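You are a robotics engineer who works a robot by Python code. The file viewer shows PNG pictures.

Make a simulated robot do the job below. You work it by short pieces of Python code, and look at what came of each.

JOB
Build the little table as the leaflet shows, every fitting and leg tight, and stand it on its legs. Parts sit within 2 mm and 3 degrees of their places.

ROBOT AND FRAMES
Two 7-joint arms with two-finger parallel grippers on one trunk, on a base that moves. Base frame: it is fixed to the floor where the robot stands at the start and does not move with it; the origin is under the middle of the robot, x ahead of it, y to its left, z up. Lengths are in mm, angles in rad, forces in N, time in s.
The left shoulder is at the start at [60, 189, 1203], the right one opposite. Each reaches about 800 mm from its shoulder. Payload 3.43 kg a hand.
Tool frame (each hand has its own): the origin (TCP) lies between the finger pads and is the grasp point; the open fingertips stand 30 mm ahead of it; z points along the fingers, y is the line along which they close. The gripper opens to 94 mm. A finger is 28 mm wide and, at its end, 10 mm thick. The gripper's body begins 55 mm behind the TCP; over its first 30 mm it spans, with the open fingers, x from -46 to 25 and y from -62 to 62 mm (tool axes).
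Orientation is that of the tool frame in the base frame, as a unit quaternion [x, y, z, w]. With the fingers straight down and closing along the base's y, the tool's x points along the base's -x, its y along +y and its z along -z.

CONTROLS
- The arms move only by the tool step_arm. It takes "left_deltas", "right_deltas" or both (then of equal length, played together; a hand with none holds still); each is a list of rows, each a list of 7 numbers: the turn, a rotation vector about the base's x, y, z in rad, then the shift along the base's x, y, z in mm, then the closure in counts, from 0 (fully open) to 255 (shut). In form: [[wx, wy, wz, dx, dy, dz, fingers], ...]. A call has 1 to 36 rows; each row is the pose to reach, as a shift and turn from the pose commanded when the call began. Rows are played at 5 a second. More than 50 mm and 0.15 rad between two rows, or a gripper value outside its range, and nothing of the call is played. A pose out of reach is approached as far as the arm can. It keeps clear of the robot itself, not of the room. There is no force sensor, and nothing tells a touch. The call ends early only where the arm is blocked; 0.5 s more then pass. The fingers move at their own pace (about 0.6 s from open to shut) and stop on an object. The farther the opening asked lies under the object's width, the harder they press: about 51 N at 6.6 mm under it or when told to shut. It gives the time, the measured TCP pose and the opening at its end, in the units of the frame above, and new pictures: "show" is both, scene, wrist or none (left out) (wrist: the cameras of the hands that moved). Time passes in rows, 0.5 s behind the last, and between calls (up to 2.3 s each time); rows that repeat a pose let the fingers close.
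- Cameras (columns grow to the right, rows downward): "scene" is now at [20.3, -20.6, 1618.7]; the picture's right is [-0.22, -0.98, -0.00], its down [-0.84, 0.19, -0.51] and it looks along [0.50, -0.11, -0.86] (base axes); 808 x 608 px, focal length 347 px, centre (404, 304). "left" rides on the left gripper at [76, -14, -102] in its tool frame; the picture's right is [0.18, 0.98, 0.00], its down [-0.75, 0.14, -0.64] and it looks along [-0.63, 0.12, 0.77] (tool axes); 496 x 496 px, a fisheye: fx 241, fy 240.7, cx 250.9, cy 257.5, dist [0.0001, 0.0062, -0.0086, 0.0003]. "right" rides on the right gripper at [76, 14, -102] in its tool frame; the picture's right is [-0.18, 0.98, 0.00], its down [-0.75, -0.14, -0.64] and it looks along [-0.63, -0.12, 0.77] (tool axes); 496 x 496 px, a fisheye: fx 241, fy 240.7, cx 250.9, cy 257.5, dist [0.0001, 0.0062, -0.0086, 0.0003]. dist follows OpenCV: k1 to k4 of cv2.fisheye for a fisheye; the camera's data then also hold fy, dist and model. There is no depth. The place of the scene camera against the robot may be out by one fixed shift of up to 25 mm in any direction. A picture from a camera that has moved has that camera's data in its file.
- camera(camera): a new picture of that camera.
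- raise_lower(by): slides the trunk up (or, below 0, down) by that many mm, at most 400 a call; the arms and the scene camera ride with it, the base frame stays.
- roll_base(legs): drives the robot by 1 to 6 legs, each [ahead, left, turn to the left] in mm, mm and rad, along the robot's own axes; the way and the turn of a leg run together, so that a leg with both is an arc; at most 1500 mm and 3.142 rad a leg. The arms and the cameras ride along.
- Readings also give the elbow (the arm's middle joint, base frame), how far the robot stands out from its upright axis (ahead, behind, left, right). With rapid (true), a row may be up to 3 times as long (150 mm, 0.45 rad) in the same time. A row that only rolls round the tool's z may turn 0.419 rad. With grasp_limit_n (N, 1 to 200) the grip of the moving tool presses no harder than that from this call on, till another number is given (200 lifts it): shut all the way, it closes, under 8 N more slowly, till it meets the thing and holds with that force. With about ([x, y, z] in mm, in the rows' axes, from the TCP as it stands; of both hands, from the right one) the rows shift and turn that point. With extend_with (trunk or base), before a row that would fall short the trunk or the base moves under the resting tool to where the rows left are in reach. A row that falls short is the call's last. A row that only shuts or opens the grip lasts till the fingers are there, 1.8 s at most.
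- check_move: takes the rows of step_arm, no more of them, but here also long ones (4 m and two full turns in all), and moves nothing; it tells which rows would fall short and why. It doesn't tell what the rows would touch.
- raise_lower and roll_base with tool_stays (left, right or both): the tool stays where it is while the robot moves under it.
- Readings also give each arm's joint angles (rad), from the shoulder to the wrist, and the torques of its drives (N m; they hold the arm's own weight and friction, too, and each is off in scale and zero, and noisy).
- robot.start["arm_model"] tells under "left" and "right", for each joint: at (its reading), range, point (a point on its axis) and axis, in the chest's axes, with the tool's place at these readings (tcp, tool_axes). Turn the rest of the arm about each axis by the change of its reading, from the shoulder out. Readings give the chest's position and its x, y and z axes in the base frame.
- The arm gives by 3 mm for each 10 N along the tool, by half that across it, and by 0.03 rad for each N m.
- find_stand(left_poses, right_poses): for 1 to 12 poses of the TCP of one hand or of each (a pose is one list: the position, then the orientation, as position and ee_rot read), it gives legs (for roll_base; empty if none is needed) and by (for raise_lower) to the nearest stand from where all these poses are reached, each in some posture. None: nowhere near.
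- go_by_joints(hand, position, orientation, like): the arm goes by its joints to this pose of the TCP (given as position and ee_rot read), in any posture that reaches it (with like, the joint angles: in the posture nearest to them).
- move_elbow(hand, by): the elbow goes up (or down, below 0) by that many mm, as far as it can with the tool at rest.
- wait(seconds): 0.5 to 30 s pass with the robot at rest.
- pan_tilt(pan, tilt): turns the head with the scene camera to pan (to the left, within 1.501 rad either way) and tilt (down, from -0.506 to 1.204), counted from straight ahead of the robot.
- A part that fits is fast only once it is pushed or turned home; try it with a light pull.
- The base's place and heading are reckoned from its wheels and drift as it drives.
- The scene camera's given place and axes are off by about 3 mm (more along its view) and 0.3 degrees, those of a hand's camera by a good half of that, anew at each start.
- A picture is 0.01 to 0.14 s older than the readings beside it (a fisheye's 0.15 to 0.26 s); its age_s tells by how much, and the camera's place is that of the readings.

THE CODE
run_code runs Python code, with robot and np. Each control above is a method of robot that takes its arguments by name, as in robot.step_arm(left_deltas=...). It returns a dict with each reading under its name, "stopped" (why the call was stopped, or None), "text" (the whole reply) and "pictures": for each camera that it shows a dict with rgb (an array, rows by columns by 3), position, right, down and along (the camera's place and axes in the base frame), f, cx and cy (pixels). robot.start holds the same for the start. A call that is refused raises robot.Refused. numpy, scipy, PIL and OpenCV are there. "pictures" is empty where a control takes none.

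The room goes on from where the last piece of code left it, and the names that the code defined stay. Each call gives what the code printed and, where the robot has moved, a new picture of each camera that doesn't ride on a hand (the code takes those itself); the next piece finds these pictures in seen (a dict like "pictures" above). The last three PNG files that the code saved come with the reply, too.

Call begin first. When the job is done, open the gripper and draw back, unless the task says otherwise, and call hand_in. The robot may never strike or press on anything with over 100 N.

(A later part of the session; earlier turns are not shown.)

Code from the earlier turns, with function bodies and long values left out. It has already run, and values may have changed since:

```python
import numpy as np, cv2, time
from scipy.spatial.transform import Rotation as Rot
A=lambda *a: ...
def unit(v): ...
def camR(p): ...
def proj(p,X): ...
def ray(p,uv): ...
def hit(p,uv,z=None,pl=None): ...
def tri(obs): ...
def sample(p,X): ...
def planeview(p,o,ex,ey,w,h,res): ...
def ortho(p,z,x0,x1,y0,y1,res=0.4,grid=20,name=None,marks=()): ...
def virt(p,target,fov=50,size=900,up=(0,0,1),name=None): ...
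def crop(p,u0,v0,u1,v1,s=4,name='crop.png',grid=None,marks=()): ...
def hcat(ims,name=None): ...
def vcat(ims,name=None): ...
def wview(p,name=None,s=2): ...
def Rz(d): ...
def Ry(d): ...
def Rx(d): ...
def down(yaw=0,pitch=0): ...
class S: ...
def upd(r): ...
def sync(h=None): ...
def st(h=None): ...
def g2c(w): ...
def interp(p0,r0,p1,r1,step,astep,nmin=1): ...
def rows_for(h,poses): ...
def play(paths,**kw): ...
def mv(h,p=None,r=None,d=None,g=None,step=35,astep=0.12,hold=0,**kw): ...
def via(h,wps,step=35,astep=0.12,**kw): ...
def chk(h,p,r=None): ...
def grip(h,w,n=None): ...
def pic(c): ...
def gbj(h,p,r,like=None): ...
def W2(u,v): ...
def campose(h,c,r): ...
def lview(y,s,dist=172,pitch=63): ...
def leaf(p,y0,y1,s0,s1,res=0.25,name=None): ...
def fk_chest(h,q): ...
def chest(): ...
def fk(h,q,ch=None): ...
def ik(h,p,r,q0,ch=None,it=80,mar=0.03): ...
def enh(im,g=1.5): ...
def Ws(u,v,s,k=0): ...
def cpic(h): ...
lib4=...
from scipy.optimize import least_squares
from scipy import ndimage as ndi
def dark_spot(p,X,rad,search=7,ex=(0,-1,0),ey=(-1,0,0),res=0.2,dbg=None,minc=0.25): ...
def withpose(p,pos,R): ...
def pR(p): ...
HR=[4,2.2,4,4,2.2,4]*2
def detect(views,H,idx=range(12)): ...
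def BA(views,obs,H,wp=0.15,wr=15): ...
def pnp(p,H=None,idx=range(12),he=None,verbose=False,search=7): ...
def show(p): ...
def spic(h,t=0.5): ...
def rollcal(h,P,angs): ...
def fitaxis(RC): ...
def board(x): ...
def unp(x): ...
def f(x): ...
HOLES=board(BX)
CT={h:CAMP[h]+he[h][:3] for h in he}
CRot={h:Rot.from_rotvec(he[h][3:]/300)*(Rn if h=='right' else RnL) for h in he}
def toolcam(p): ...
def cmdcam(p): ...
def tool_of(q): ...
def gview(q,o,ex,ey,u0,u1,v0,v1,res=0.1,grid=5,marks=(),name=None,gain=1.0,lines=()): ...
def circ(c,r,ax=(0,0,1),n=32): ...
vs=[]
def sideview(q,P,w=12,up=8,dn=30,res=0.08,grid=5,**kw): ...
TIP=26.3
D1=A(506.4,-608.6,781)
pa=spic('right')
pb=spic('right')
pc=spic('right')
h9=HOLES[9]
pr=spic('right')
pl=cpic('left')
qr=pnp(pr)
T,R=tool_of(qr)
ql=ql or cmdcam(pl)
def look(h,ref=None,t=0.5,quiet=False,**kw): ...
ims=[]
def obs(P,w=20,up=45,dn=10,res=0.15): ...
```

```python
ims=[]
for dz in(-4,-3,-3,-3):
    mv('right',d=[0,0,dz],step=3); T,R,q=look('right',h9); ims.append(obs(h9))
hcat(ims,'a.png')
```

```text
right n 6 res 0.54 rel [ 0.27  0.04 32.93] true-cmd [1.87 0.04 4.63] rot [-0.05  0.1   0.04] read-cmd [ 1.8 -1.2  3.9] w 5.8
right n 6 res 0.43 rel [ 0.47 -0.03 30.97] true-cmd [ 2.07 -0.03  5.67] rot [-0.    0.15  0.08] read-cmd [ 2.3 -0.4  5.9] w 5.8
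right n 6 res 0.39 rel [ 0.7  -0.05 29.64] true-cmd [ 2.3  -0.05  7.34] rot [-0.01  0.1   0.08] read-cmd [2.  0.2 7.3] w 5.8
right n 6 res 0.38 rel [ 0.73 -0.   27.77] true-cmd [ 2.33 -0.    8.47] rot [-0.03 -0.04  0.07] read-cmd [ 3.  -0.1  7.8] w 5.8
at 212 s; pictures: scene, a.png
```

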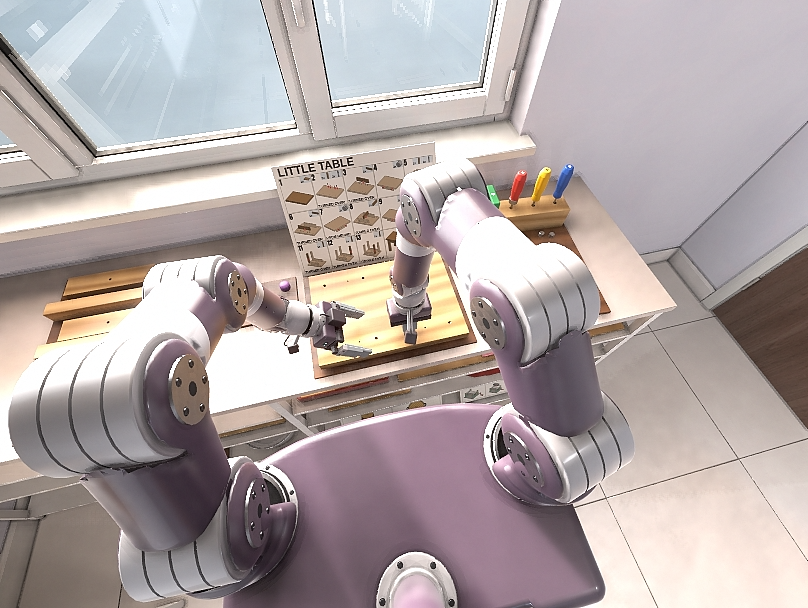

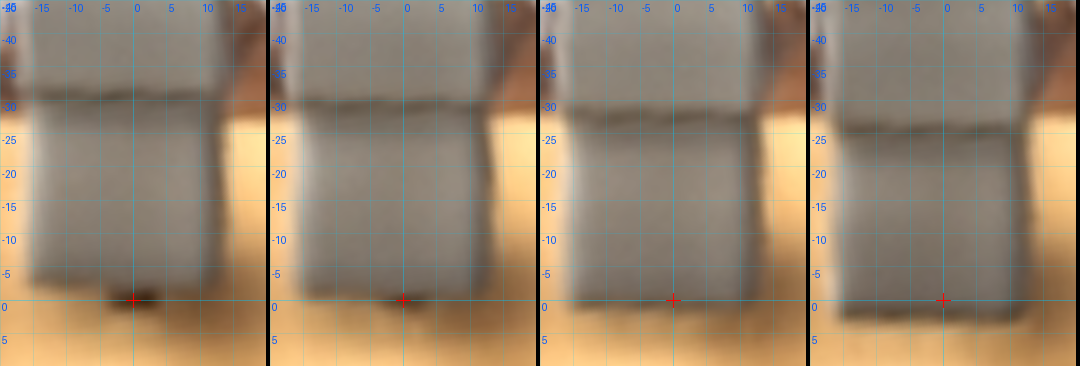

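```python
mv('right',d=[0,0,9],step=5); grip('right',25); mv('right',d=[0,0,30],step=15); look('right',h9); ims=[obs(h9,up=35,res=0.1)]
grip('right',0)
mv('right',h9+A(-1.6,3,TIP+16+3),step=5); look('right',h9)
for dz in(-6,-5,-4,-3):
    mv('right',d=[0,0,dz],step=3); T,R,q=look('right',h9)
ims.append(obs(h9,up=35,res=0.1))
mv('right',d=[0,0,35],step=8); look('right',h9);ims.append(obs(h9,up=35,res=0.1))
hcat(ims,'a.png')
```

```text
right n 6 res 0.47 rel [ 0.23  1.06 57.48] true-cmd [ 1.83  1.06 -0.82] rot [-0.05  0.04  0.04] read-cmd [ 1.   0.4 -0. ] w 25.1
right n 6 res 0.27 rel [ 0.58  2.89 44.56] true-cmd [ 2.18 -0.11 -0.74] rot [0.   0.11 0.11] read-cmd [ 2.7  0.2 -0.2] w 0.1
right n 6 res 0.35 rel [ 0.6   3.21 43.28] true-cmd [2.2  0.21 3.98] rot [-0.12  0.1   0.11] read-cmd [ 2.2 -0.2  3.3] w 0.1
right n 6 res 0.29 rel [ 0.52  3.28 43.14] true-cmd [2.12 0.28 8.84] rot [-0.23  0.01  0.08] read-cmd [ 2.2 -0.1  8.2] w 0.1
no pnp
no pnp
right n 6 res 0.44 rel [ 0.43  3.18 61.26] true-cmd [ 2.03  0.18 -1.04] rot [-0.03  0.08  0.06] read-cmd [ 2.3 -1.  -1.2] w 0.1
at 223 s; pictures: scene, a.png
```

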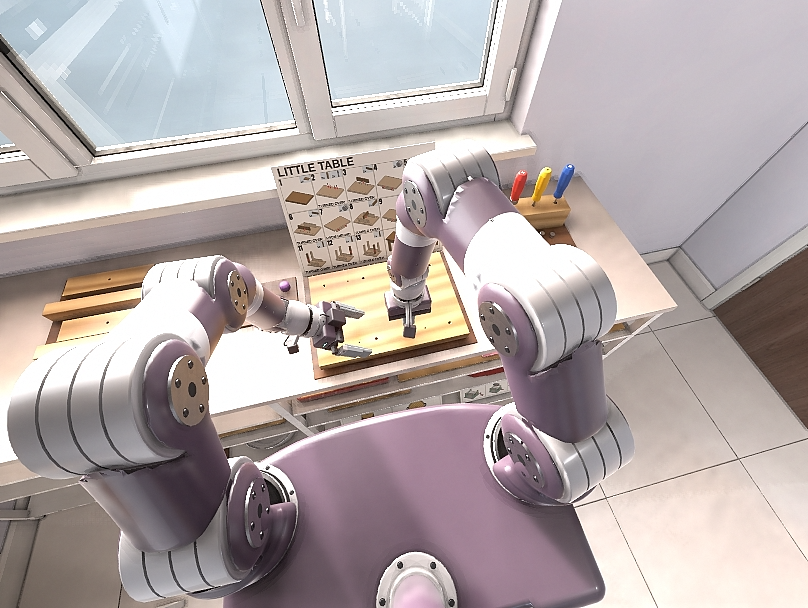

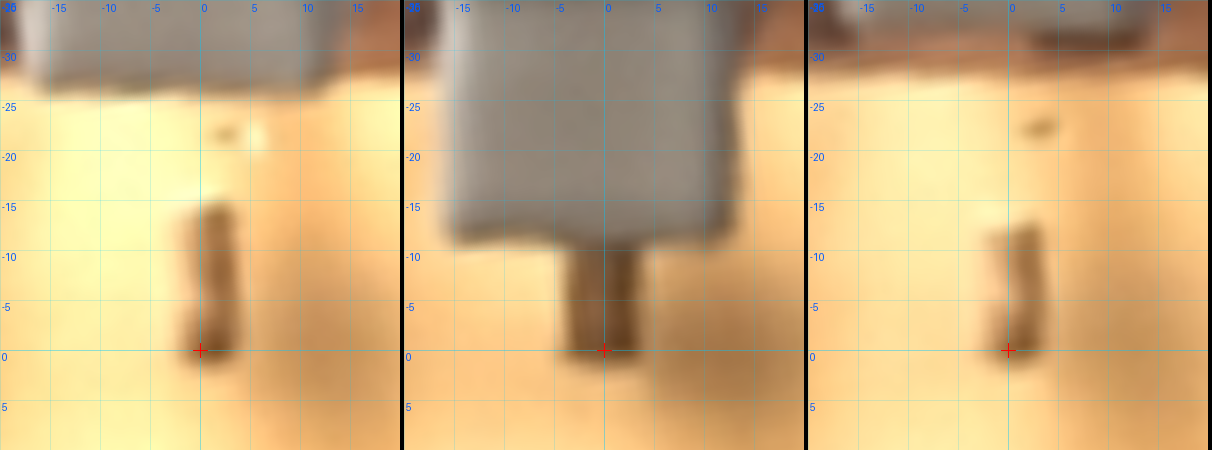

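```python
lib4=lib4.replace("bg[j,i]<60","bg[j,i]<25"); open('lib4.py','w').write(lib4); exec(lib4)
mv('right',h9+A(-1.6,3,45),step=5)
for dz in(-10,-6,-3,-3):
    mv('right',d=[0,0,dz],step=3); T,R,q=look('right',h9); print((S.pos['right']-h9).round(1))
wview(q,'a.png',1.3)
mv('right',d=[0,0,45],step=8)
```

```text
right n 6 res 0.45 rel [ 0.23  3.04 40.92] true-cmd [1.83 0.04 5.92] rot [-0.18  0.09  0.07] read-cmd [1.3 0.3 6. ] w 0.1
[-0.3  3.3 41. ]
no pnp
[-0.5  3.4 40.9]
no pnp
[-0.5  3.6 40.9]
STOPPED: stopped in row 1 (right hand): the arm was blocked; the commanded pose is now the measured one
TEXT: clock: 228.6
left_position: [507.2, -168.9, 830.1]
left_ee_rot: [0.652, 0.655, -0.27, 0.27]
left_grip_width: 93.4
left_joint angles: [-0.037, 0.545, 1.309, 0.96, 1.297, 0.822, -2.686]
left_joint torques: [-0.25, -8.36, -4.98, -2.74, 0.23, 0.67, 0.03]
left_elbow: [384.6, -21.1, 1221.8]
right_position: [511.0, -296.6, 812.9]
right_ee_rot: [-0.001, 1.0, -0.006, 0.001]
right_grip_width: 4.3
right_joint angles: [-0.267, 0.745, 0.628, 1.55, -0.059, 0.22, 0.319]
right_joint torques: [-0.06, -13.25, -5.01, -1.99, -0.17, -0.42, 0.11]
right_elbow: [419.5, -319.3, 1279.3]
right joints allow a turn about 
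right pos [ 511.  -296.6  812.9] err [ 4.961 -0.376 16.067] rerr(deg) [-0.7 -0.1  0.1] w 4.3 q [-0.27  0.74  0.63  1.55 -0.06  0.22  0.32] tq [ -0.1 -13.2  -5.   -2.   -0.2  -0.4   0.1] t 228.6
right n 6 res 0.46 rel [ 3.56  0.44 40.09] true-cmd [ 0.2  -2.18  1.03] rot [0.04 0.03 0.25] read-cmd [-0.1  0.   0. ] w 3.6
[ 3.3  2.6 39.1]
at 231 s; pictures: scene, a.png
```

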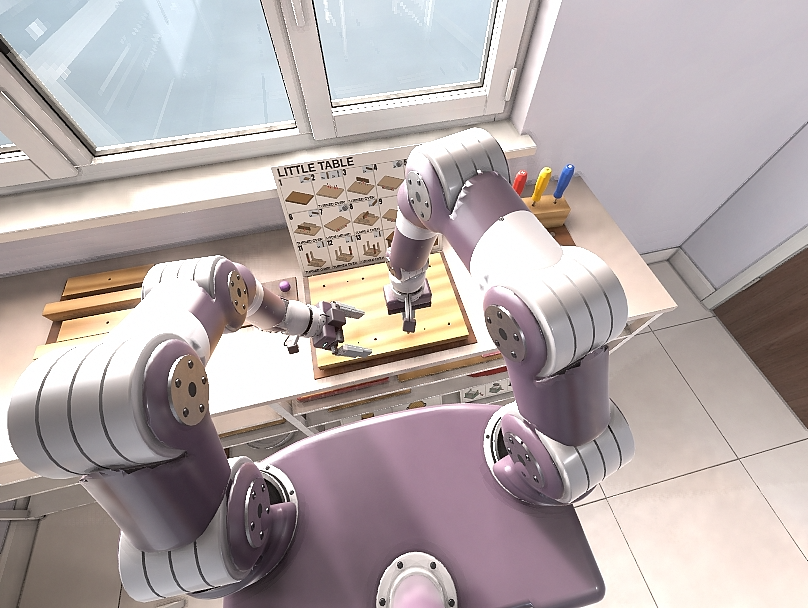

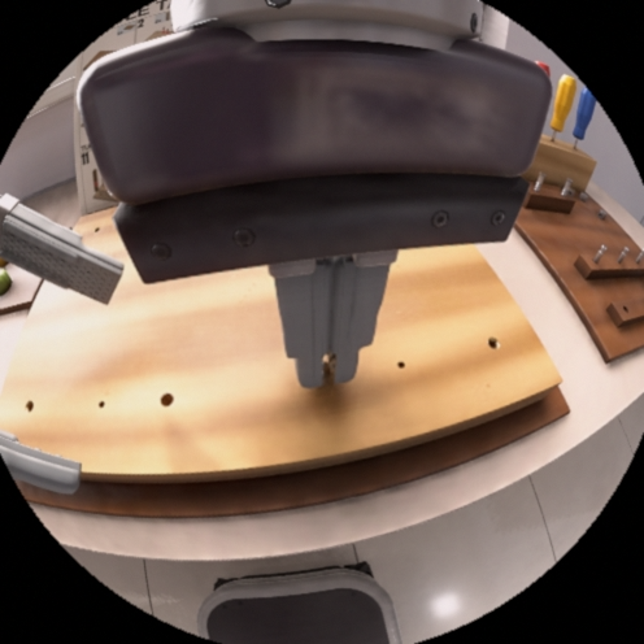

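```python
def readcam(p):
    h=p['h']; return withpose(p,p['tcp']+p['R'].apply(CT[h]),p['R']*CRot[h])
def look(h,ref=None,t=0.5,quiet=False,**kw):
    p=spic(h,t) if t else cpic(h); q0=cmdcam(p) if np.linalg.norm(p['tcp']-p['cp'])<4.5 else readcam(p); q=pnp(q0,**kw)
    if q is None: print('no pnp'); q=q0; q['n']=0; q['res']=9
    T,R=tool_of(q)
    if not quiet: print(h,'n',q['n'],'res %.2f'%q['res'],'rel',(T-(0 if ref is None else ref)).round(2),'true-cmd',(T-p['cp']).round(2),'rot',np.degrees((R*p['cr'].inv()).as_rotvec()).round(2),'read-cmd',(p['tcp']-p['cp']).round(1),'w',S.w[h])
    return T,R,q
def bright_spot(q,P,rad,search=6,res=0.15,ch=2,frac=0.55,ex=(0,-1,0),ey=(-1,0,0)):
    H=search+rad*2; ex=A(ex);ey=A(ey)
    im=planeview(q,A(P)-H*ex-H*ey,ex,ey,2*H,2*H,res); g=im[...,ch].astype(float); n=g.shape[0]; yy,xx=np.mgrid[:n,:n]*res-H
    a=ndi.gaussian_filter(g,rad*0.5/res); a[np.hypot(xx,yy)>search]=0; j,i=np.unravel_index(a.argmax(),a.shape); cx,cy=xx[j,i],yy[j,i]
    for it in range(4):
        r=np.hypot(xx-cx,yy-cy); bg=np.median(g[(r>rad+1.5)&(r<rad+3)]); mx=np.percentile(g[r<rad],80)
        w=np.clip((g-bg)/(mx-bg)-frac+0.2,0,0.4)*(r<rad+1.2); cx,cy=(w*xx).sum()/w.sum(),(w*yy).sum()/w.sum()
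    return A(P)+ex*cx+ey*cy
print(bright_spot(vs[0],D1,3.5),bright_spot(vs[1],D1,3.5))
D2=A(502.3,-668.1,781)
via('right',[([510,-320,880],down(0,0)),(D2+A(0,0,100),),(D2+A(0,0,58),)]); grip('right',30)
q=cmdcam(spic('right')); D2=bright_spot(q,D2,3.5); print(D2)
hcat([gview(q,D2,[0,-1,0],[-1,0,0],-15,15,-15,15,0.1),sideview(q,D2,15,15,35,0.15)[0]],'a.png')
```

```text
[ 509.262 -609.113  781.   ] [ 506.885 -609.115  781.   ]
[ 507.194 -669.056  781.   ]
at 236 s; pictures: scene, a.png
```

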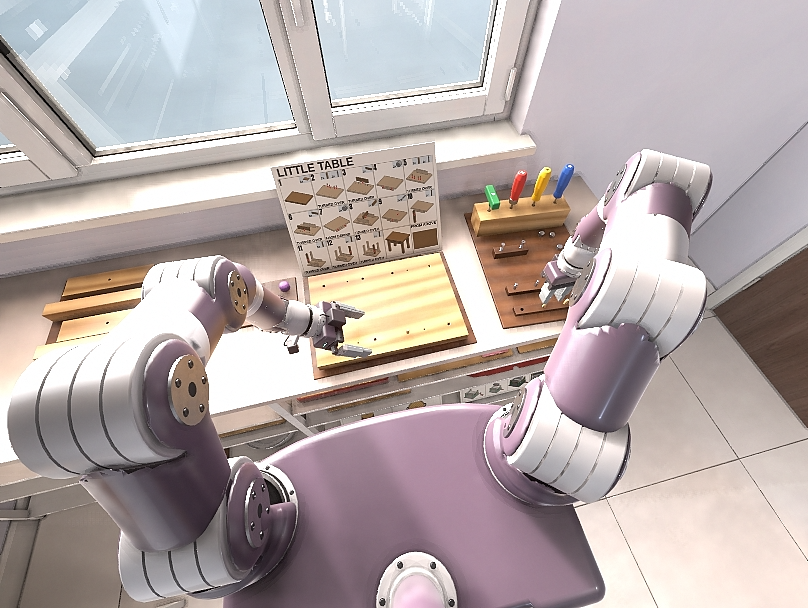

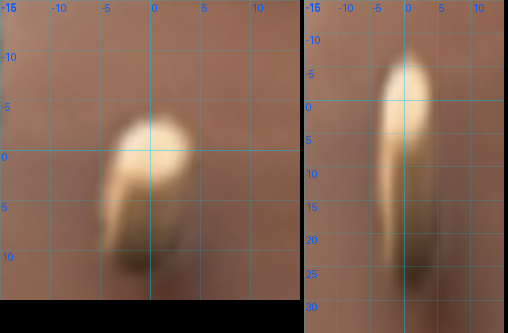

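```python
mv('right',A(506,-669,781.5)+A(0,0,TIP-12),step=15); p=spic('right'); tc=toolcam(p)
t=bright_spot(tc,[0,0,14.3],3.5,ex=(0,-1,0),ey=(1,0,0)); print(t)
i1=gview(tc,[0,0,0],[0,-1,0],[0,0,1],-15,15,0,50,0.1)
mv('right',p=S.cp['right']+S.cr['right'].apply([t[0],t[1],0]),step=5)
print(grip('right',0)); mv('right',d=[0,0,40],step=10)
h8=HOLES[8]
mv('left',h8+A(0,130,55),step=20)
via('right',[([506,-608,880],),(h8+A(0,0,100),)])
mv('right',h8+A(0,2,TIP+18+8),step=15); T,R,q=look('right',h8)
hcat([i1,obs(h8,res=0.1)],'a.png')
```

```text
[-0.48 -0.56 14.3 ]
6.1
right n 4 res 0.31 rel [ 0.    0.94 52.02] true-cmd [ 0.   -1.06 -0.28] rot [0.11 0.01 0.53] read-cmd [-1.8  0.7  0.1] w 6.1
at 247 s; pictures: scene, a.png
```

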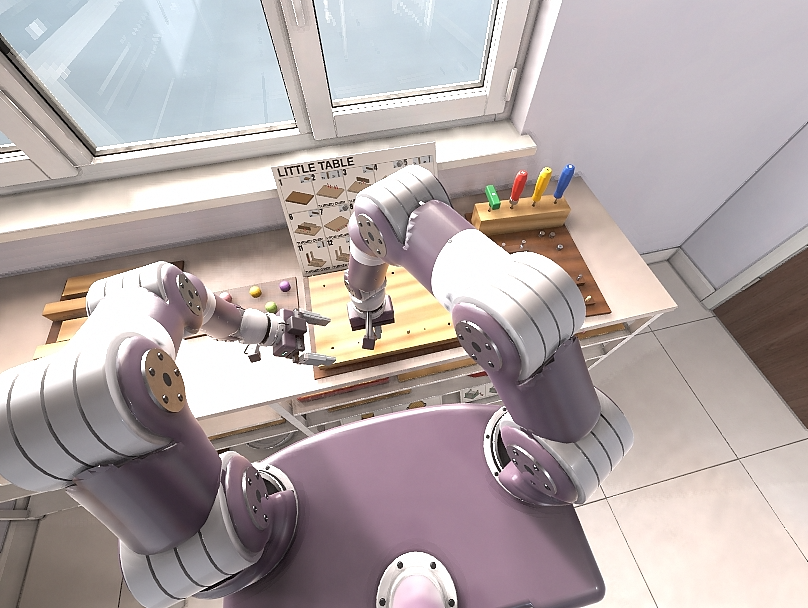

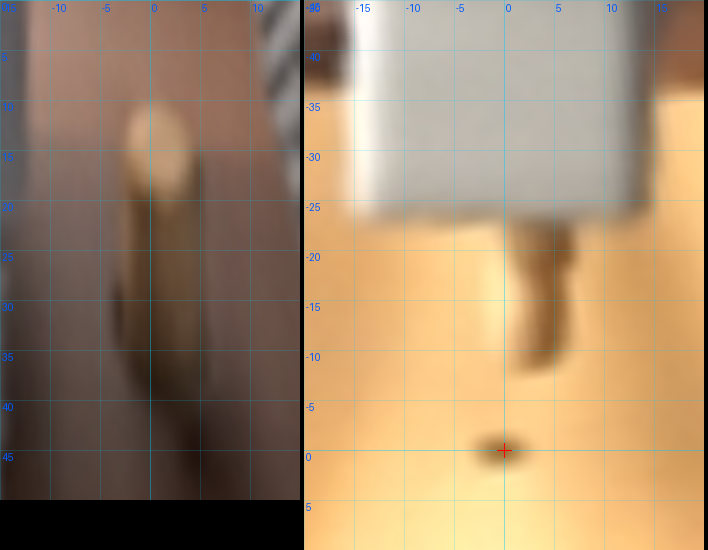

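```python
ims=[]
for yaw in(0,90):
    mv('right',h8+A(0,1,84),down(yaw,0),step=15,astep=0.3); T,R,q=look('right',h8); ims.append(obs(h8,up=70,dn=5,res=0.1))
mv('right',h8+A(0,1,84),down(0,0),astep=0.3)
hcat(ims,'a.png')
```

```text
right n 7 res 1.57 rel [ 0.54  1.11 83.62] true-cmd [ 0.54  0.11 -0.38] rot [0.09 0.11 0.48] read-cmd [-1.8  1.5  0.2] w 6.1
right n 8 res 6.05 rel [ 1.05  0.07 84.34] true-cmd [ 1.05 -0.93  0.34] rot [-0.23  0.7   0.34] read-cmd [-1.7  1.3  1.2] w 6.1
at 252 s; pictures: scene, a.png
```

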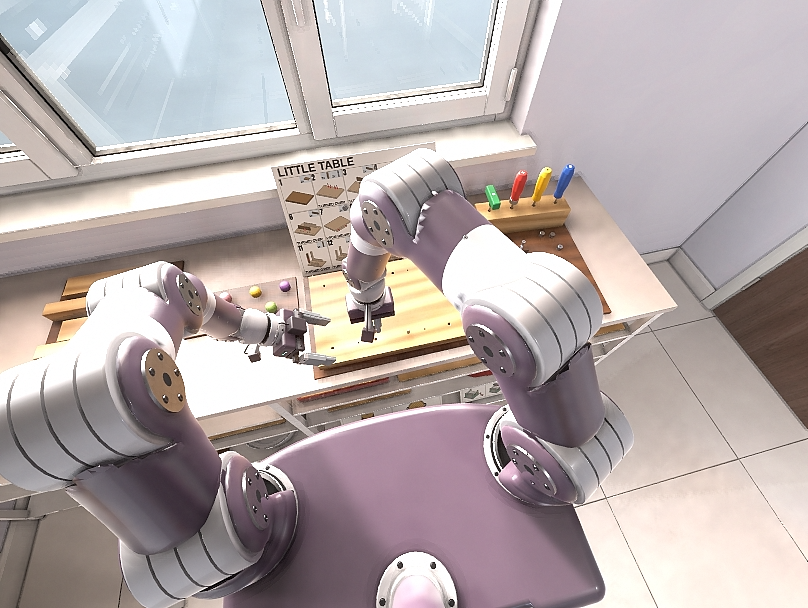

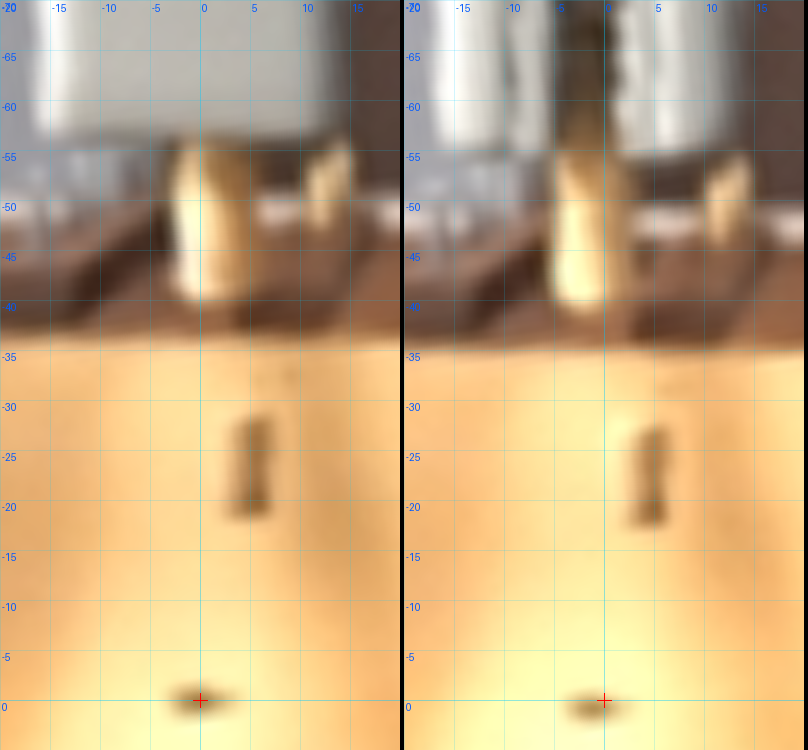

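```python
FREE=[0,1,2,3,4,5,6,7,8,10,11]
_pnp=pnp
def pnp(p,H=None,idx=None,**kw): return _pnp(p,H,FREE if idx is None else idx,**kw)
def servo(h,ref,rel,tol=0.35,n=4,z=True):
    for i in range(n):
        T,R,q=look(h,ref,quiet=True); e=A(ref)+A(rel)-T
        if not z: e[2]=0
        if np.abs(e[:2]).max()<tol and abs(e[2])<0.8: break
        mv(h,d=e,step=10)
    else: T,R,q=look(h,ref,quiet=True)
    print('servo',i,(T-ref).round(2),'n',q['n'],'res %.2f'%q['res']); return T,R,q
mv('right',h8+A(1.5,0.8,47),step=12); servo('right',h8,[2,0,46.5]); ims=[obs(h8)]
FREE.remove(8)
for dz in(-7,-5,-6,-6):
    mv('right',d=[0,0,dz],step=3); T,R,q=look('right',h8); ims.append(obs(h8))
hcat(ims,'a.png')
```

```text
servo 3 [ 2.25 -0.22 46.99] n 4 res 0.33
right n 4 res 0.34 rel [ 1.83  0.2  40.08] true-cmd [ 0.55 -0.7   0.02] rot [ 0.09 -0.01  0.65] read-cmd [-0.1  0.4 -0.4] w 6.1
right n 4 res 0.30 rel [ 1.81  0.15 38.13] true-cmd [ 0.54 -0.74  3.06] rot [ 0.12 -0.1   0.58] read-cmd [-2.8  2.7  3.2] w 6.1
right n 4 res 0.39 rel [ 1.34  0.13 32.95] true-cmd [ 0.06 -0.77  3.88] rot [ 0.13 -0.    0.58] read-cmd [-0.6  0.7  4.7] w 6.1
right n 4 res 0.41 rel [ 0.89  0.17 30.24] true-cmd [-0.39 -0.73  7.17] rot [0.09 0.06 0.54] read-cmd [-2.1  0.9  6.9] w 6.1
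at 262 s; pictures: scene, a.png
```

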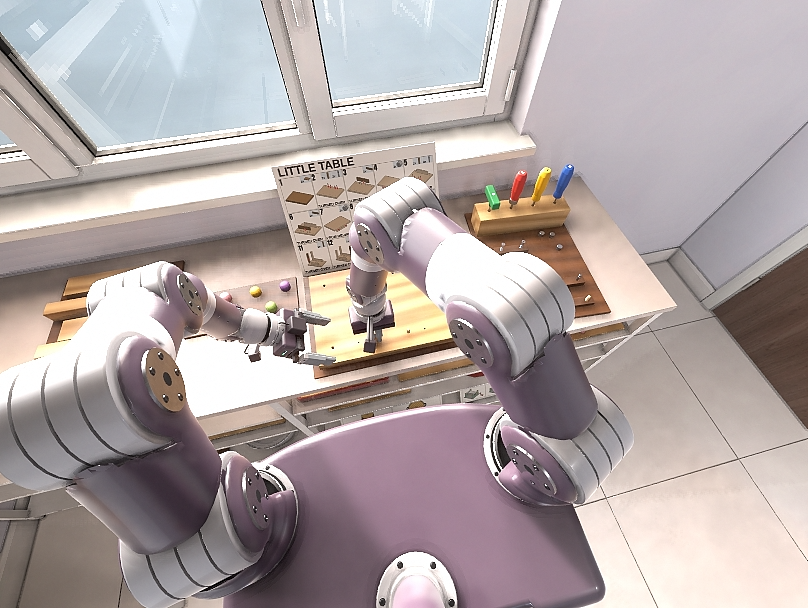

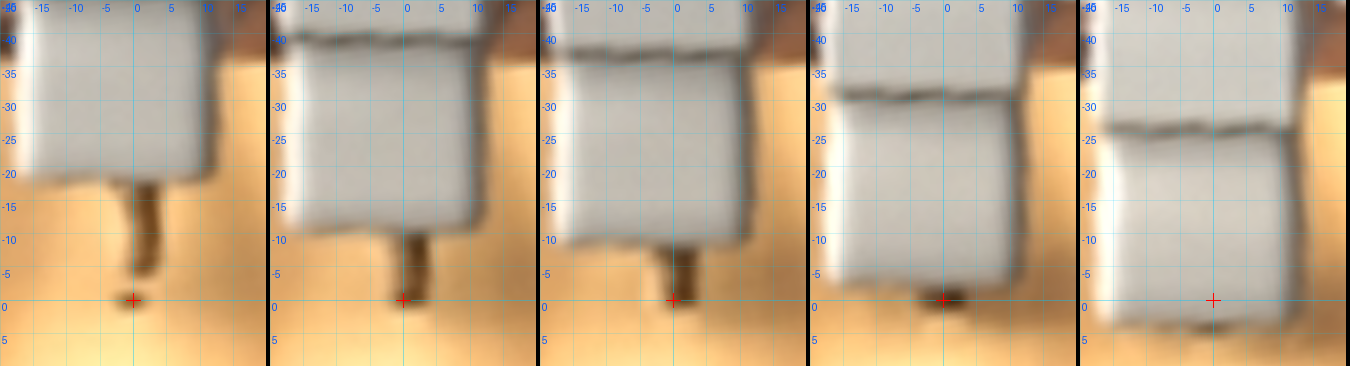

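```python
mv('right',d=[0,0,-5],step=3); T,R,q=look('right',h8)
def press_dowel(H,off):
    # off = true-cmd offset without load
    mv('right',d=[0,0,T[2]-S.cp['right'][2]-off[2]],step=5); grip('right',25); mv('right',d=[0,0,22],step=15); grip('right',0)
    mv('right',H+A(0,4,46)-off,step=5)
    for z in(36,30,26.5):
        mv('right',H+A(0,4,z)-off,step=4); look('right',H)
    mv('right',d=[0,0,45],step=10)
press_dowel(h8,A(0.5,-0.7,0)); obs(h8,res=0.1).save('a.png')
```

```text
STOPPED: stopped in row 2 (right hand): the arm was blocked; the commanded pose is now the measured one
TEXT: clock: 263.2
left_position: [505.9, -86.2, 829.5]
left_ee_rot: [0.652, 0.655, -0.271, 0.271]
left_grip_width: 93.4
left_joint angles: [0.204, 0.571, 1.274, 0.962, 1.089, 0.897, -2.717]
left_joint torques: [0.08, -8.51, -5.02, -2.68, 0.25, 0.67, -0.01]
left_elbow: [384.8, 35.4, 1217.7]
right_position: [506.4, -214.3, 801.0]
right_ee_rot: [-0.002, 1.0, 0.001, 0.0]
right_grip_width: 6.1
right_joint angles: [-0.469, 0.829, 0.609, 1.419, 0.009, 0.284, 0.454]
right_joint torques: [0.78, -14.84, -7.34, -3.33, -0.38, -0.58, 0.08]
right_elbow: [406.4, -261.2, 1256.8]
right joints allow a turn about the
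right pos [ 506.4 -214.3  801. ] err [-1.297  0.423  9.099] rerr(deg) [0.1 0.  0.2] w 6.1 q [-0.47  0.83  0.61  1.42  0.01  0.28  0.45] tq [  0.8 -14.8  -7.3  -3.3  -0.4  -0.6   0.1] t 263.2
right n 4 res 0.26 rel [ 1.41  0.23 27.18] true-cmd [ 1.43 -1.09  0.01] rot [-0.05 -0.04  0.31] read-cmd [0.1 0.  0. ] w 6.1
right n 4 res 0.31 rel [ 1.98  3.57 43.48] true-cmd [ 2.48 -1.13  7.48] rot [-0.27  0.21  0.33] read-cmd [1.9 0.4 7.2] w 0.2
right n 4 res 0.33 rel [ 1.8   3.24 40.88] true-cmd [ 2.3  -1.46 10.88] rot [-0.45  0.08  0.29] read-cmd [ 1.4  0.2 10.8] w 0.2
right n 4 res 0.26 rel [ 1.79  3.74 40.48] true-cmd [ 2.29 -0.96 13.98] rot [-0.4  -0.03  0.29] read-cmd [ 1.3  0.2 14. ] w 0.2
at 272 s; pictures: scene, a.png
```

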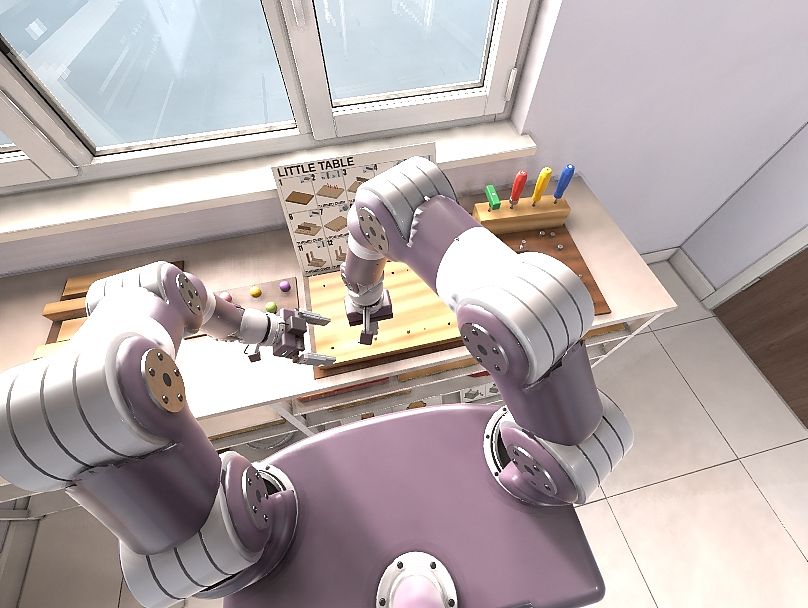

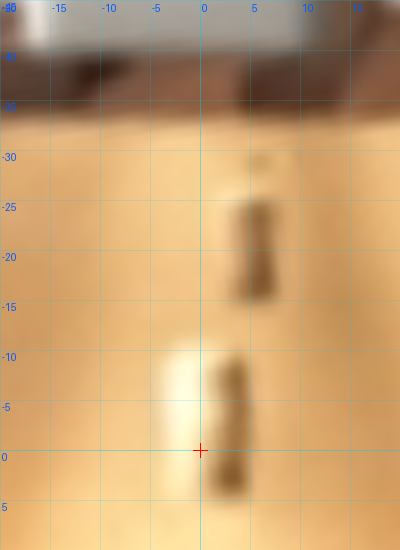

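```python
mv('right',[520,-330,900],down(0,0))
o=gbj('right',[520,-340,900],down(0,0),S.q['right']); look('right')
B1=A(570,-613.5,793)
via('right',[(B1+A(0,0,100),),(B1+A(0,0,45),)]); grip('right',40)
vs=[cmdcam(spic('right'))]
mv('right',r=down(-90,0),astep=0.3); vs.append(cmdcam(spic('right')))
mv('right',B1+A(0,15,25),down(-90,35)); vs.append(cmdcam(spic('right'))); st('right')
ims=[sideview(q,B1,12,15,45,0.08) for q in vs]; print([i[1] for i in ims])
hcat([i[0] for i in ims],'a.png')
```

```text
right n 9 res 6.43 rel [ 522.54 -341.24  900.35] true-cmd [ 2.54 -1.24  0.35] rot [0.06 0.27 0.64] read-cmd [-1.2 -0.7 -0.1] w 0.2
right pos [ 570.5 -599.   818.1] err [ 0.5 -0.5  0.1] rerr(deg) [ 0.   0.2 -0.2] w 40.0 q [ 0.22  0.84  0.84  1.   -1.16  0.66  2.37] tq [  0.9 -16.3  -6.9  -3.1  -0.6   0.3   0.1] t 282.7
[array([-0.212, -0.977,  0.   ]), array([-0.977,  0.212,  0.   ]), array([-0.993,  0.12 ,  0.   ])]
at 283 s; pictures: scene, a.png
```

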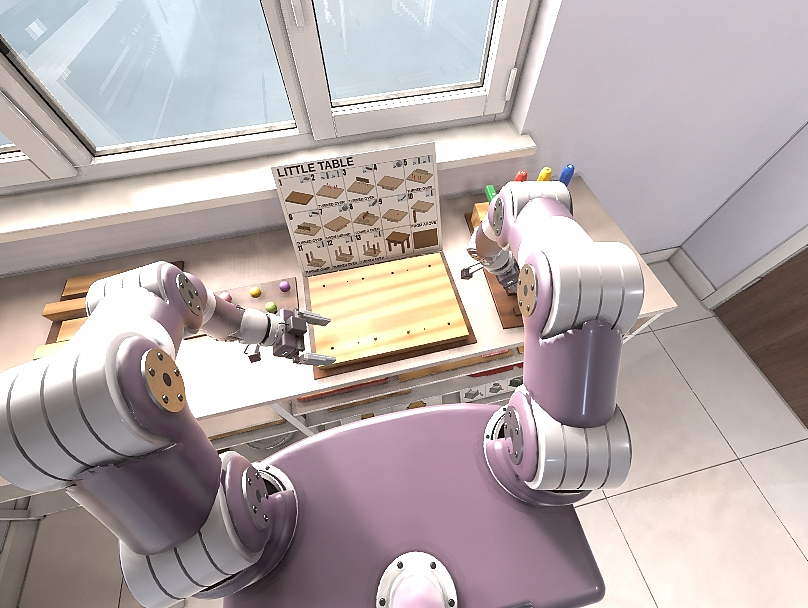

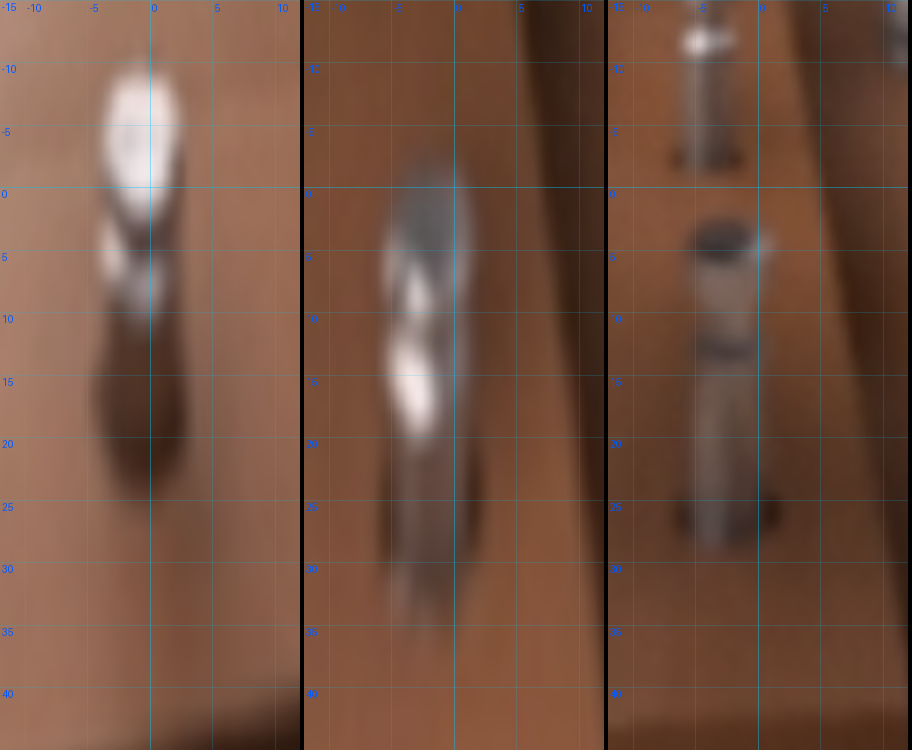

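```python
def _pnp(p,H,idx,search=7):
    H=HOLES if H is None else H
    q=p; R=pR(p)
    def mk(x): return withpose(p,p['position']+x[:3],Rot.from_rotvec(x[3:]/300)*R)
    for it in range(2):
        ob=[]
        for j in idx:
            o=dark_spot(q,H[j],HR[j],search=search if it==0 else 2)
            if o is not None and abs(o[2]-HR[j])<0.8: ob.append((j,o[1]))
        while True:
            if len(ob)<2: return None
            J=[o[0] for o in ob]; UV=np.array([o[1] for o in ob]); W=np.where(np.isin(J,[0,5,6,11]),0.4,0.1)[:,None]
            s=least_squares(lambda x:np.r_[((proj(mk(x),H[J])-UV)/W).ravel(),x[:3]/3,x[3:]/1.2],np.zeros(6),loss='soft_l1',f_scale=1.5)
            e=np.linalg.norm(proj(mk(s.x),H[J])-UV,axis=1)
            if e.max()<1.2: break
            ob.pop(int(e.argmax()))
        q=mk(s.x)
    q['n']=len(J); q['res']=e.max(); q['J']=J
    return q
B1=A(572.3,-613.3,790)
mv('right',B1+A(0,0,50),down(-90,0)); mv('right',r=down(0,0),astep=0.3); grip('right',25)
mv('right',B1+A(0,0,TIP-15),step=12); p=spic('right'); tc=toolcam(p)
i1=gview(tc,[0,0,0],[0,-1,0],[0,0,1],-12,12,0,50,0.1)
print(grip('right',0)); mv('right',d=[0,0,45],step=10)
h10=HOLES[10]
via('right',[([540,-550,880],),(h10+A(0,0,100),)])
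mv('left',h10+A(0,135,60),step=20)
ims=[i1]
for yaw in(0,90,150):
    mv('right',h10+A(0,0,84),down(yaw,0),step=15,astep=0.3); T,R,q=look('right',h10); ims.append(obs(h10,up=70,dn=5,res=0.1))
hcat(ims,'a.png')
```

```text
4.2
right n 5 res 0.44 rel [ 1.75 -0.65 84.83] true-cmd [ 1.75 -0.65  0.83] rot [-0.06 -0.06  0.68] read-cmd [ 0.  -0.2  1.4] w 4.2
right n 6 res 0.38 rel [ 2.71 -0.5  83.86] true-cmd [ 2.71 -0.5  -0.14] rot [-0.05  0.13  0.35] read-cmd [0.4 0.4 1.3] w 4.2
right n 8 res 0.82 rel [ 2.67 -0.86 84.09] true-cmd [ 2.67 -0.86  0.09] rot [-0.33 -0.23  0.43] read-cmd [-0.1  0.6  1.2] w 4.2
at 300 s; pictures: scene, a.png
```

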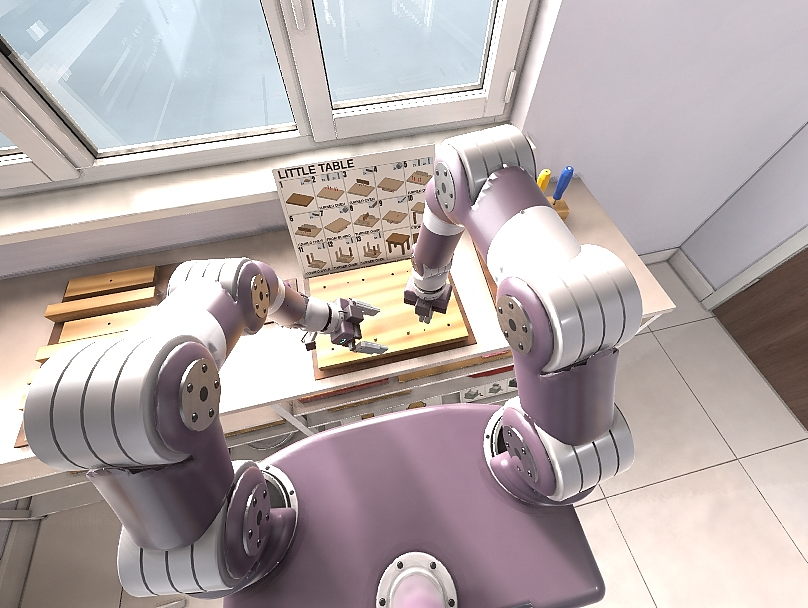

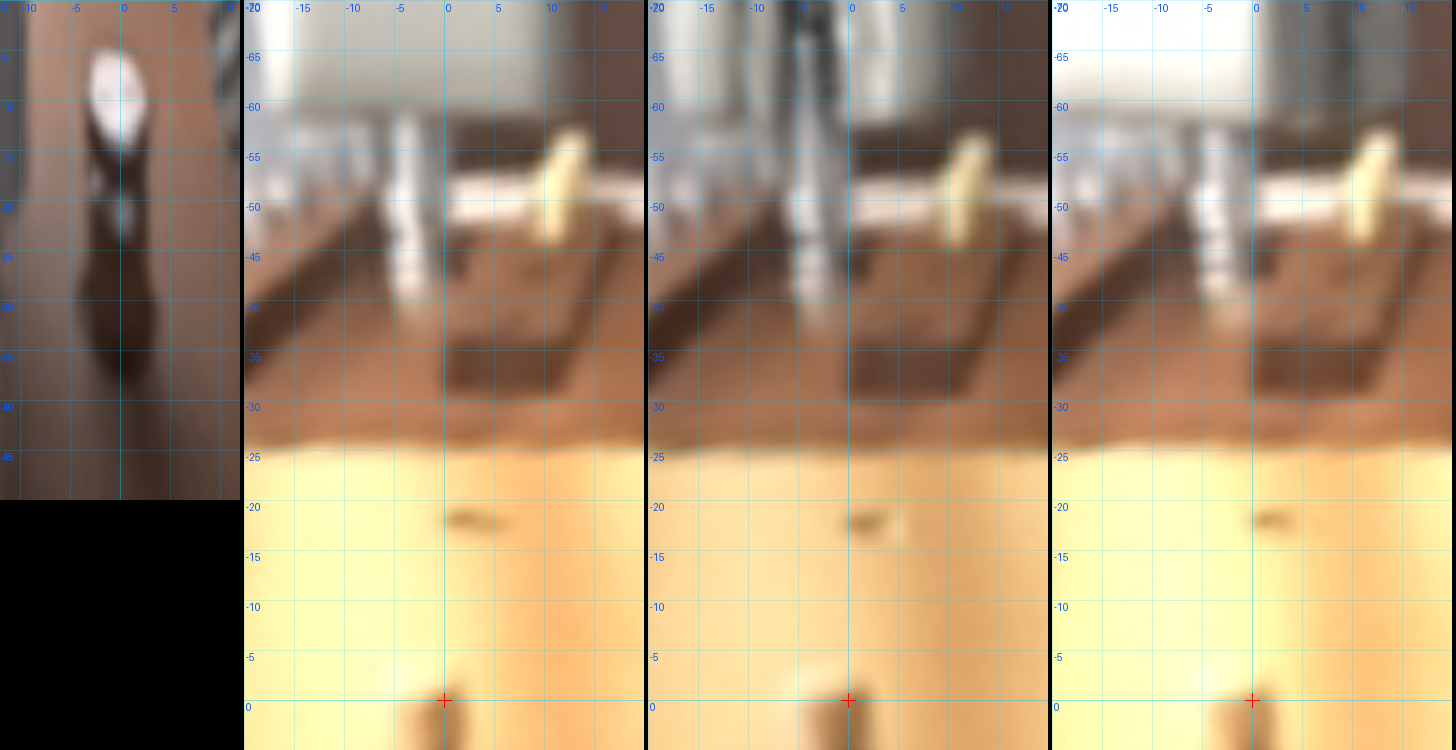

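```python
mv('left',h10+A(-40,215,75),down(-80,45),step=20)
mv('right',h10+A(-2.5,0.8,49),down(160,0),step=12); T,R,q=servo('right',h10,[0.3,0.1,48.5]); OFF=T-S.cp['right']
FREE.remove(10)
for dz in(-4,-3):
    mv('right',d=[0,0,dz],step=3); T,R,q=look('right',h10)
ims=[obs(h10)]
def roll(h,deg,adv=0,g=None,about=None,astep=0.4):
    """roll about the tool's z; deg>0 is clockwise seen along the fingers; adv is the advance along the fingers"""
    n=max(1,int(np.ceil(abs(np.radians(deg))/astep))); p0,r0=S.cp[h],S.cr[h]; z=r0.apply([0,0,1]); ps=[]
    c=np.zeros(3) if about is None else A(about)
    for i in range(n):
        t=(i+1)/n; r=r0*Rz(deg*t); ps.append((p0+z*adv*t+r0.apply(c)-r.apply(c),r)+(() if g is None else (g,)))
    return play({h:ps})
for k in range(3):
    roll('right',100,0,astep=0.14); T,R,q=look('right',h10); ims.append(obs(h10))
st('right'); hcat(ims,'a.png')
```

```text
servo 0 [ 0.13  0.02 48.27] n 3 res 1.05
right n 3 res 1.06 rel [-0.46 -0.36 44.48] true-cmd [ 2.04 -1.16 -0.52] rot [ 0.03 -0.03  0.3 ] read-cmd [-0.9  0.7  0.9] w 4.2
right n 3 res 0.71 rel [-0.5  -0.31 44.14] true-cmd [ 2.   -1.11  2.14] rot [ 0.06 -0.02  0.26] read-cmd [-0.9  0.7  3.5] w 4.2
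right n 2 res 0.35 rel [-0.14 -0.1  43.03] true-cmd [ 2.36 -0.9   1.03] rot [-0.02 -0.03  0.56] read-cmd [ 0.1 -0.8  1.3] w 4.2
right n 2 res 0.04 rel [-0.4   1.99 42.85] true-cmd [2.1  1.19 0.85] rot [-0.26 -0.04  0.19] read-cmd [0.1 0.3 1.1] w 4.2
right n 2 res 0.18 rel [-0.91 -0.57 42.22] true-cmd [ 1.59 -1.37  0.22] rot [ 0.11 -0.01  0.46] read-cmd [-1.3 -0.1 -0.3] w 4.2
right pos [ 504.5 -341.4  815.5] err [-1.264 -0.13  -0.333] rerr(deg) [ 0.2  0.1 -0. ] w 4.2 q [-0.14  0.73  0.66  1.58  0.02  0.17  2.56] tq [  1.7 -13.9  -6.1  -2.8  -0.4  -0.8   0.1] t 316.9
at 317 s; pictures: scene, a.png
```

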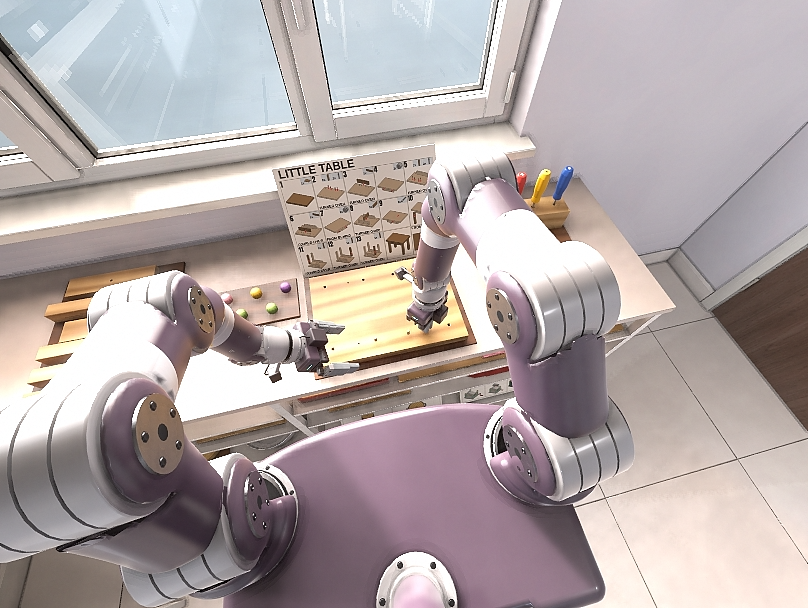

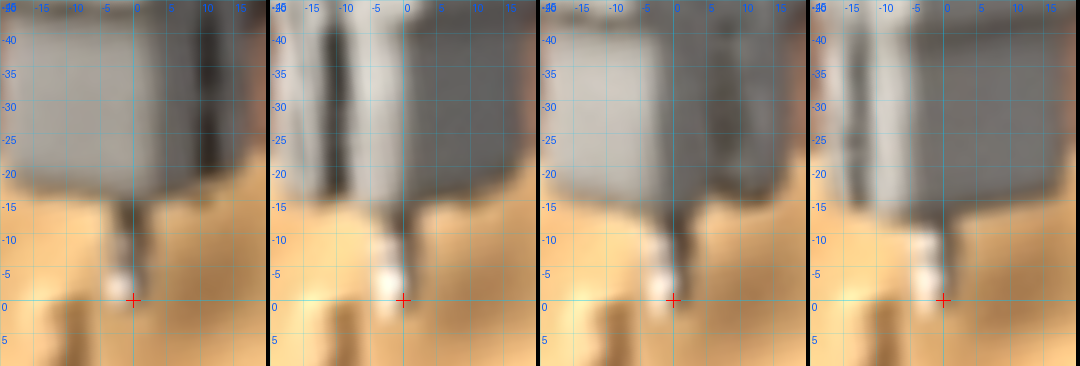

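```python
def tz(h):
    return np.degrees((S.cr[h].inv()*S.rot[h]).as_rotvec()[2])
def stroke(h,H,deg=300,adv=2.0,wopen=18,rel=None,parts=2):
    grip(h,wopen); roll(h,-deg)
    grip(h,0); T0,R,q=look(h,H,quiet=True); out=[]
    for k in range(parts):
        roll(h,deg/parts,adv/parts,astep=0.3); out.append((round(S.tq[h][6],2),round(tz(h),1)))
    T,R,q=look(h,H,quiet=True)
    print('z %.1f -> %.1f'%(T0[2]-H[2],T[2]-H[2]),'cmd z %.1f'%(S.cp[h][2]-H[2]),'xy',(T-H)[:2].round(1),'n',q['n'],'tq,lag',out,'w',S.w[h],'read',(S.pos[h]-S.cp[h]).round(1))
ims=[]
for k in range(3):
    stroke('right',h10); ims.append(obs(h10))
hcat(ims,'a.png')
```

```text
z 41.5 -> 41.3 cmd z 40.0 xy [-1.  -0.8] n 2 tq,lag [(np.float64(0.12), np.float64(0.2)), (np.float64(0.11), np.float64(0.1))] w 4.7 read [-2.  -0.4  1.2]
z 38.9 -> 38.4 cmd z 38.0 xy [-1.  -0.4] n 2 tq,lag [(np.float64(0.04), np.float64(0.2)), (np.float64(0.17), np.float64(0.2))] w 4.6 read [ 0.2 -0.   0.9]
z 36.4 -> 37.1 cmd z 36.0 xy [-0.4 -0. ] n 2 tq,lag [(np.float64(0.06), np.float64(0.0)), (np.float64(0.14), np.float64(-0.1))] w 4.5 read [ 0.  -0.   1.4]
at 347 s; pictures: scene, a.png
```

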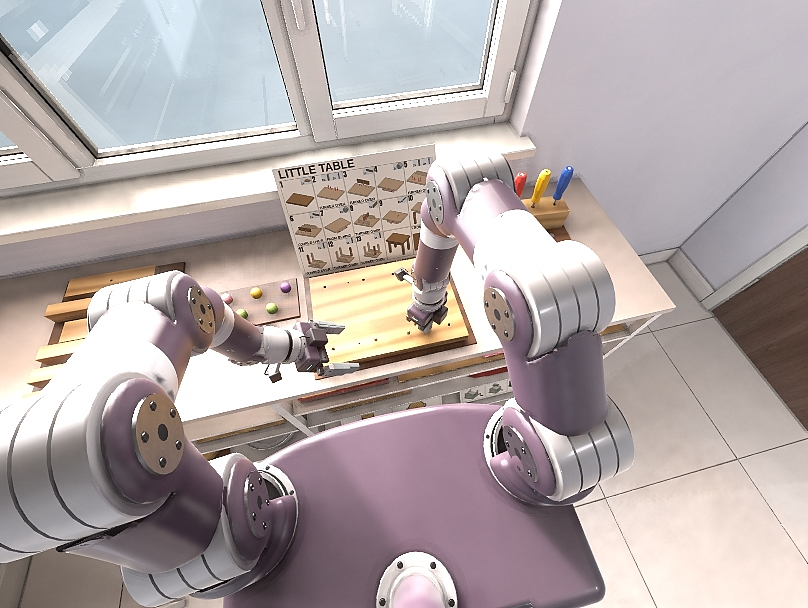

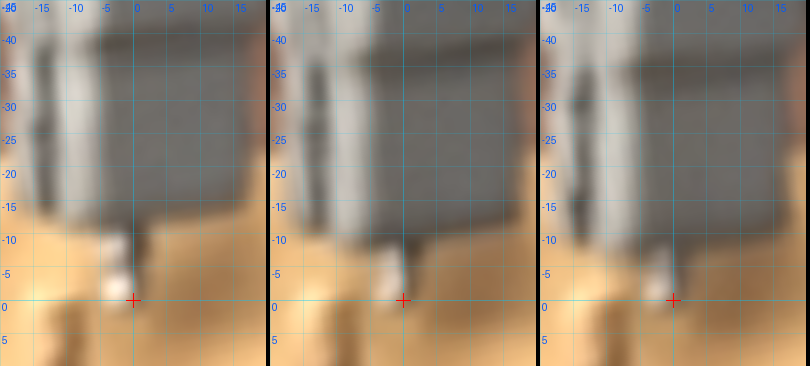

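```python
grip('right',25); roll('right',-140); mv('right',d=[0,0,50],step=15); mv('right',h10+A(0,-140,110))
mv('left',h10+A(-50,40,42),down(-40,55),step=20); st('left')
T,R,q=look('left',h10); sideview(q,h10,25,45,8,0.07)[0].save('a.png'); wview(q,'b.png',1.5)
```

```text
TEXT: clock: 353.4
left_position: [464.5, -189.4, 838.7]
left_ee_rot: [0.499, 0.765, -0.218, 0.345]
left_grip_width: 93.4
left_joint angles: [-0.161, 0.257, 1.679, 1.087, 2.07, 0.778, -3.018]
left_joint torques: [0.22, -5.8, -4.47, -2.79, -0.05, 0.93, -0.02]
left_elbow: [333.1, -40.8, 1240.6]
left hand out of reach, approached as far as the arm can: row 4 (row 4: joint 3, 7 at its end (1 is at the shoulder); short by 16.0 mm and 0.07 rad)
right_position: [509.4, -482.0, 883.2]
right_ee_rot: [-0.002, 1.0, 0.002, 0.0]
right_grip_width: 25.5
right_joint angles: [0.26, 0.585, 0.599, 1.656, 0.01, 0.304, 
left pos [ 464.5 -189.4  838.7] err [  6.236 112.67   22.867] rerr(deg) [  5.9   3.7 -25.9] w 93.4 q [-0.16  0.26  1.68  1.09  2.07  0.78 -3.02] tq [ 0.2 -5.8 -4.5 -2.8 -0.   0.9 -0. ] t 353.4
left pos [ 464.5 -189.4  838.7] err [0. 0. 0.] rerr(deg) [0. 0. 0.] w 93.4 q [-0.16  0.26  1.68  1.09  2.07  0.78 -3.02] tq [ 0.2 -5.8 -4.5 -2.8 -0.   0.9 -0. ] t 353.4
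left n 4 res 0.31 rel [-39.95 147.26  66.08] true-cmd [ 3.82 -5.41  1.21] rot [-0.07 -0.19  0.69] read-cmd [ 0.8  0.3 -0.1] w 93.4
at 354 s; pictures: scene, a.png, b.png
```

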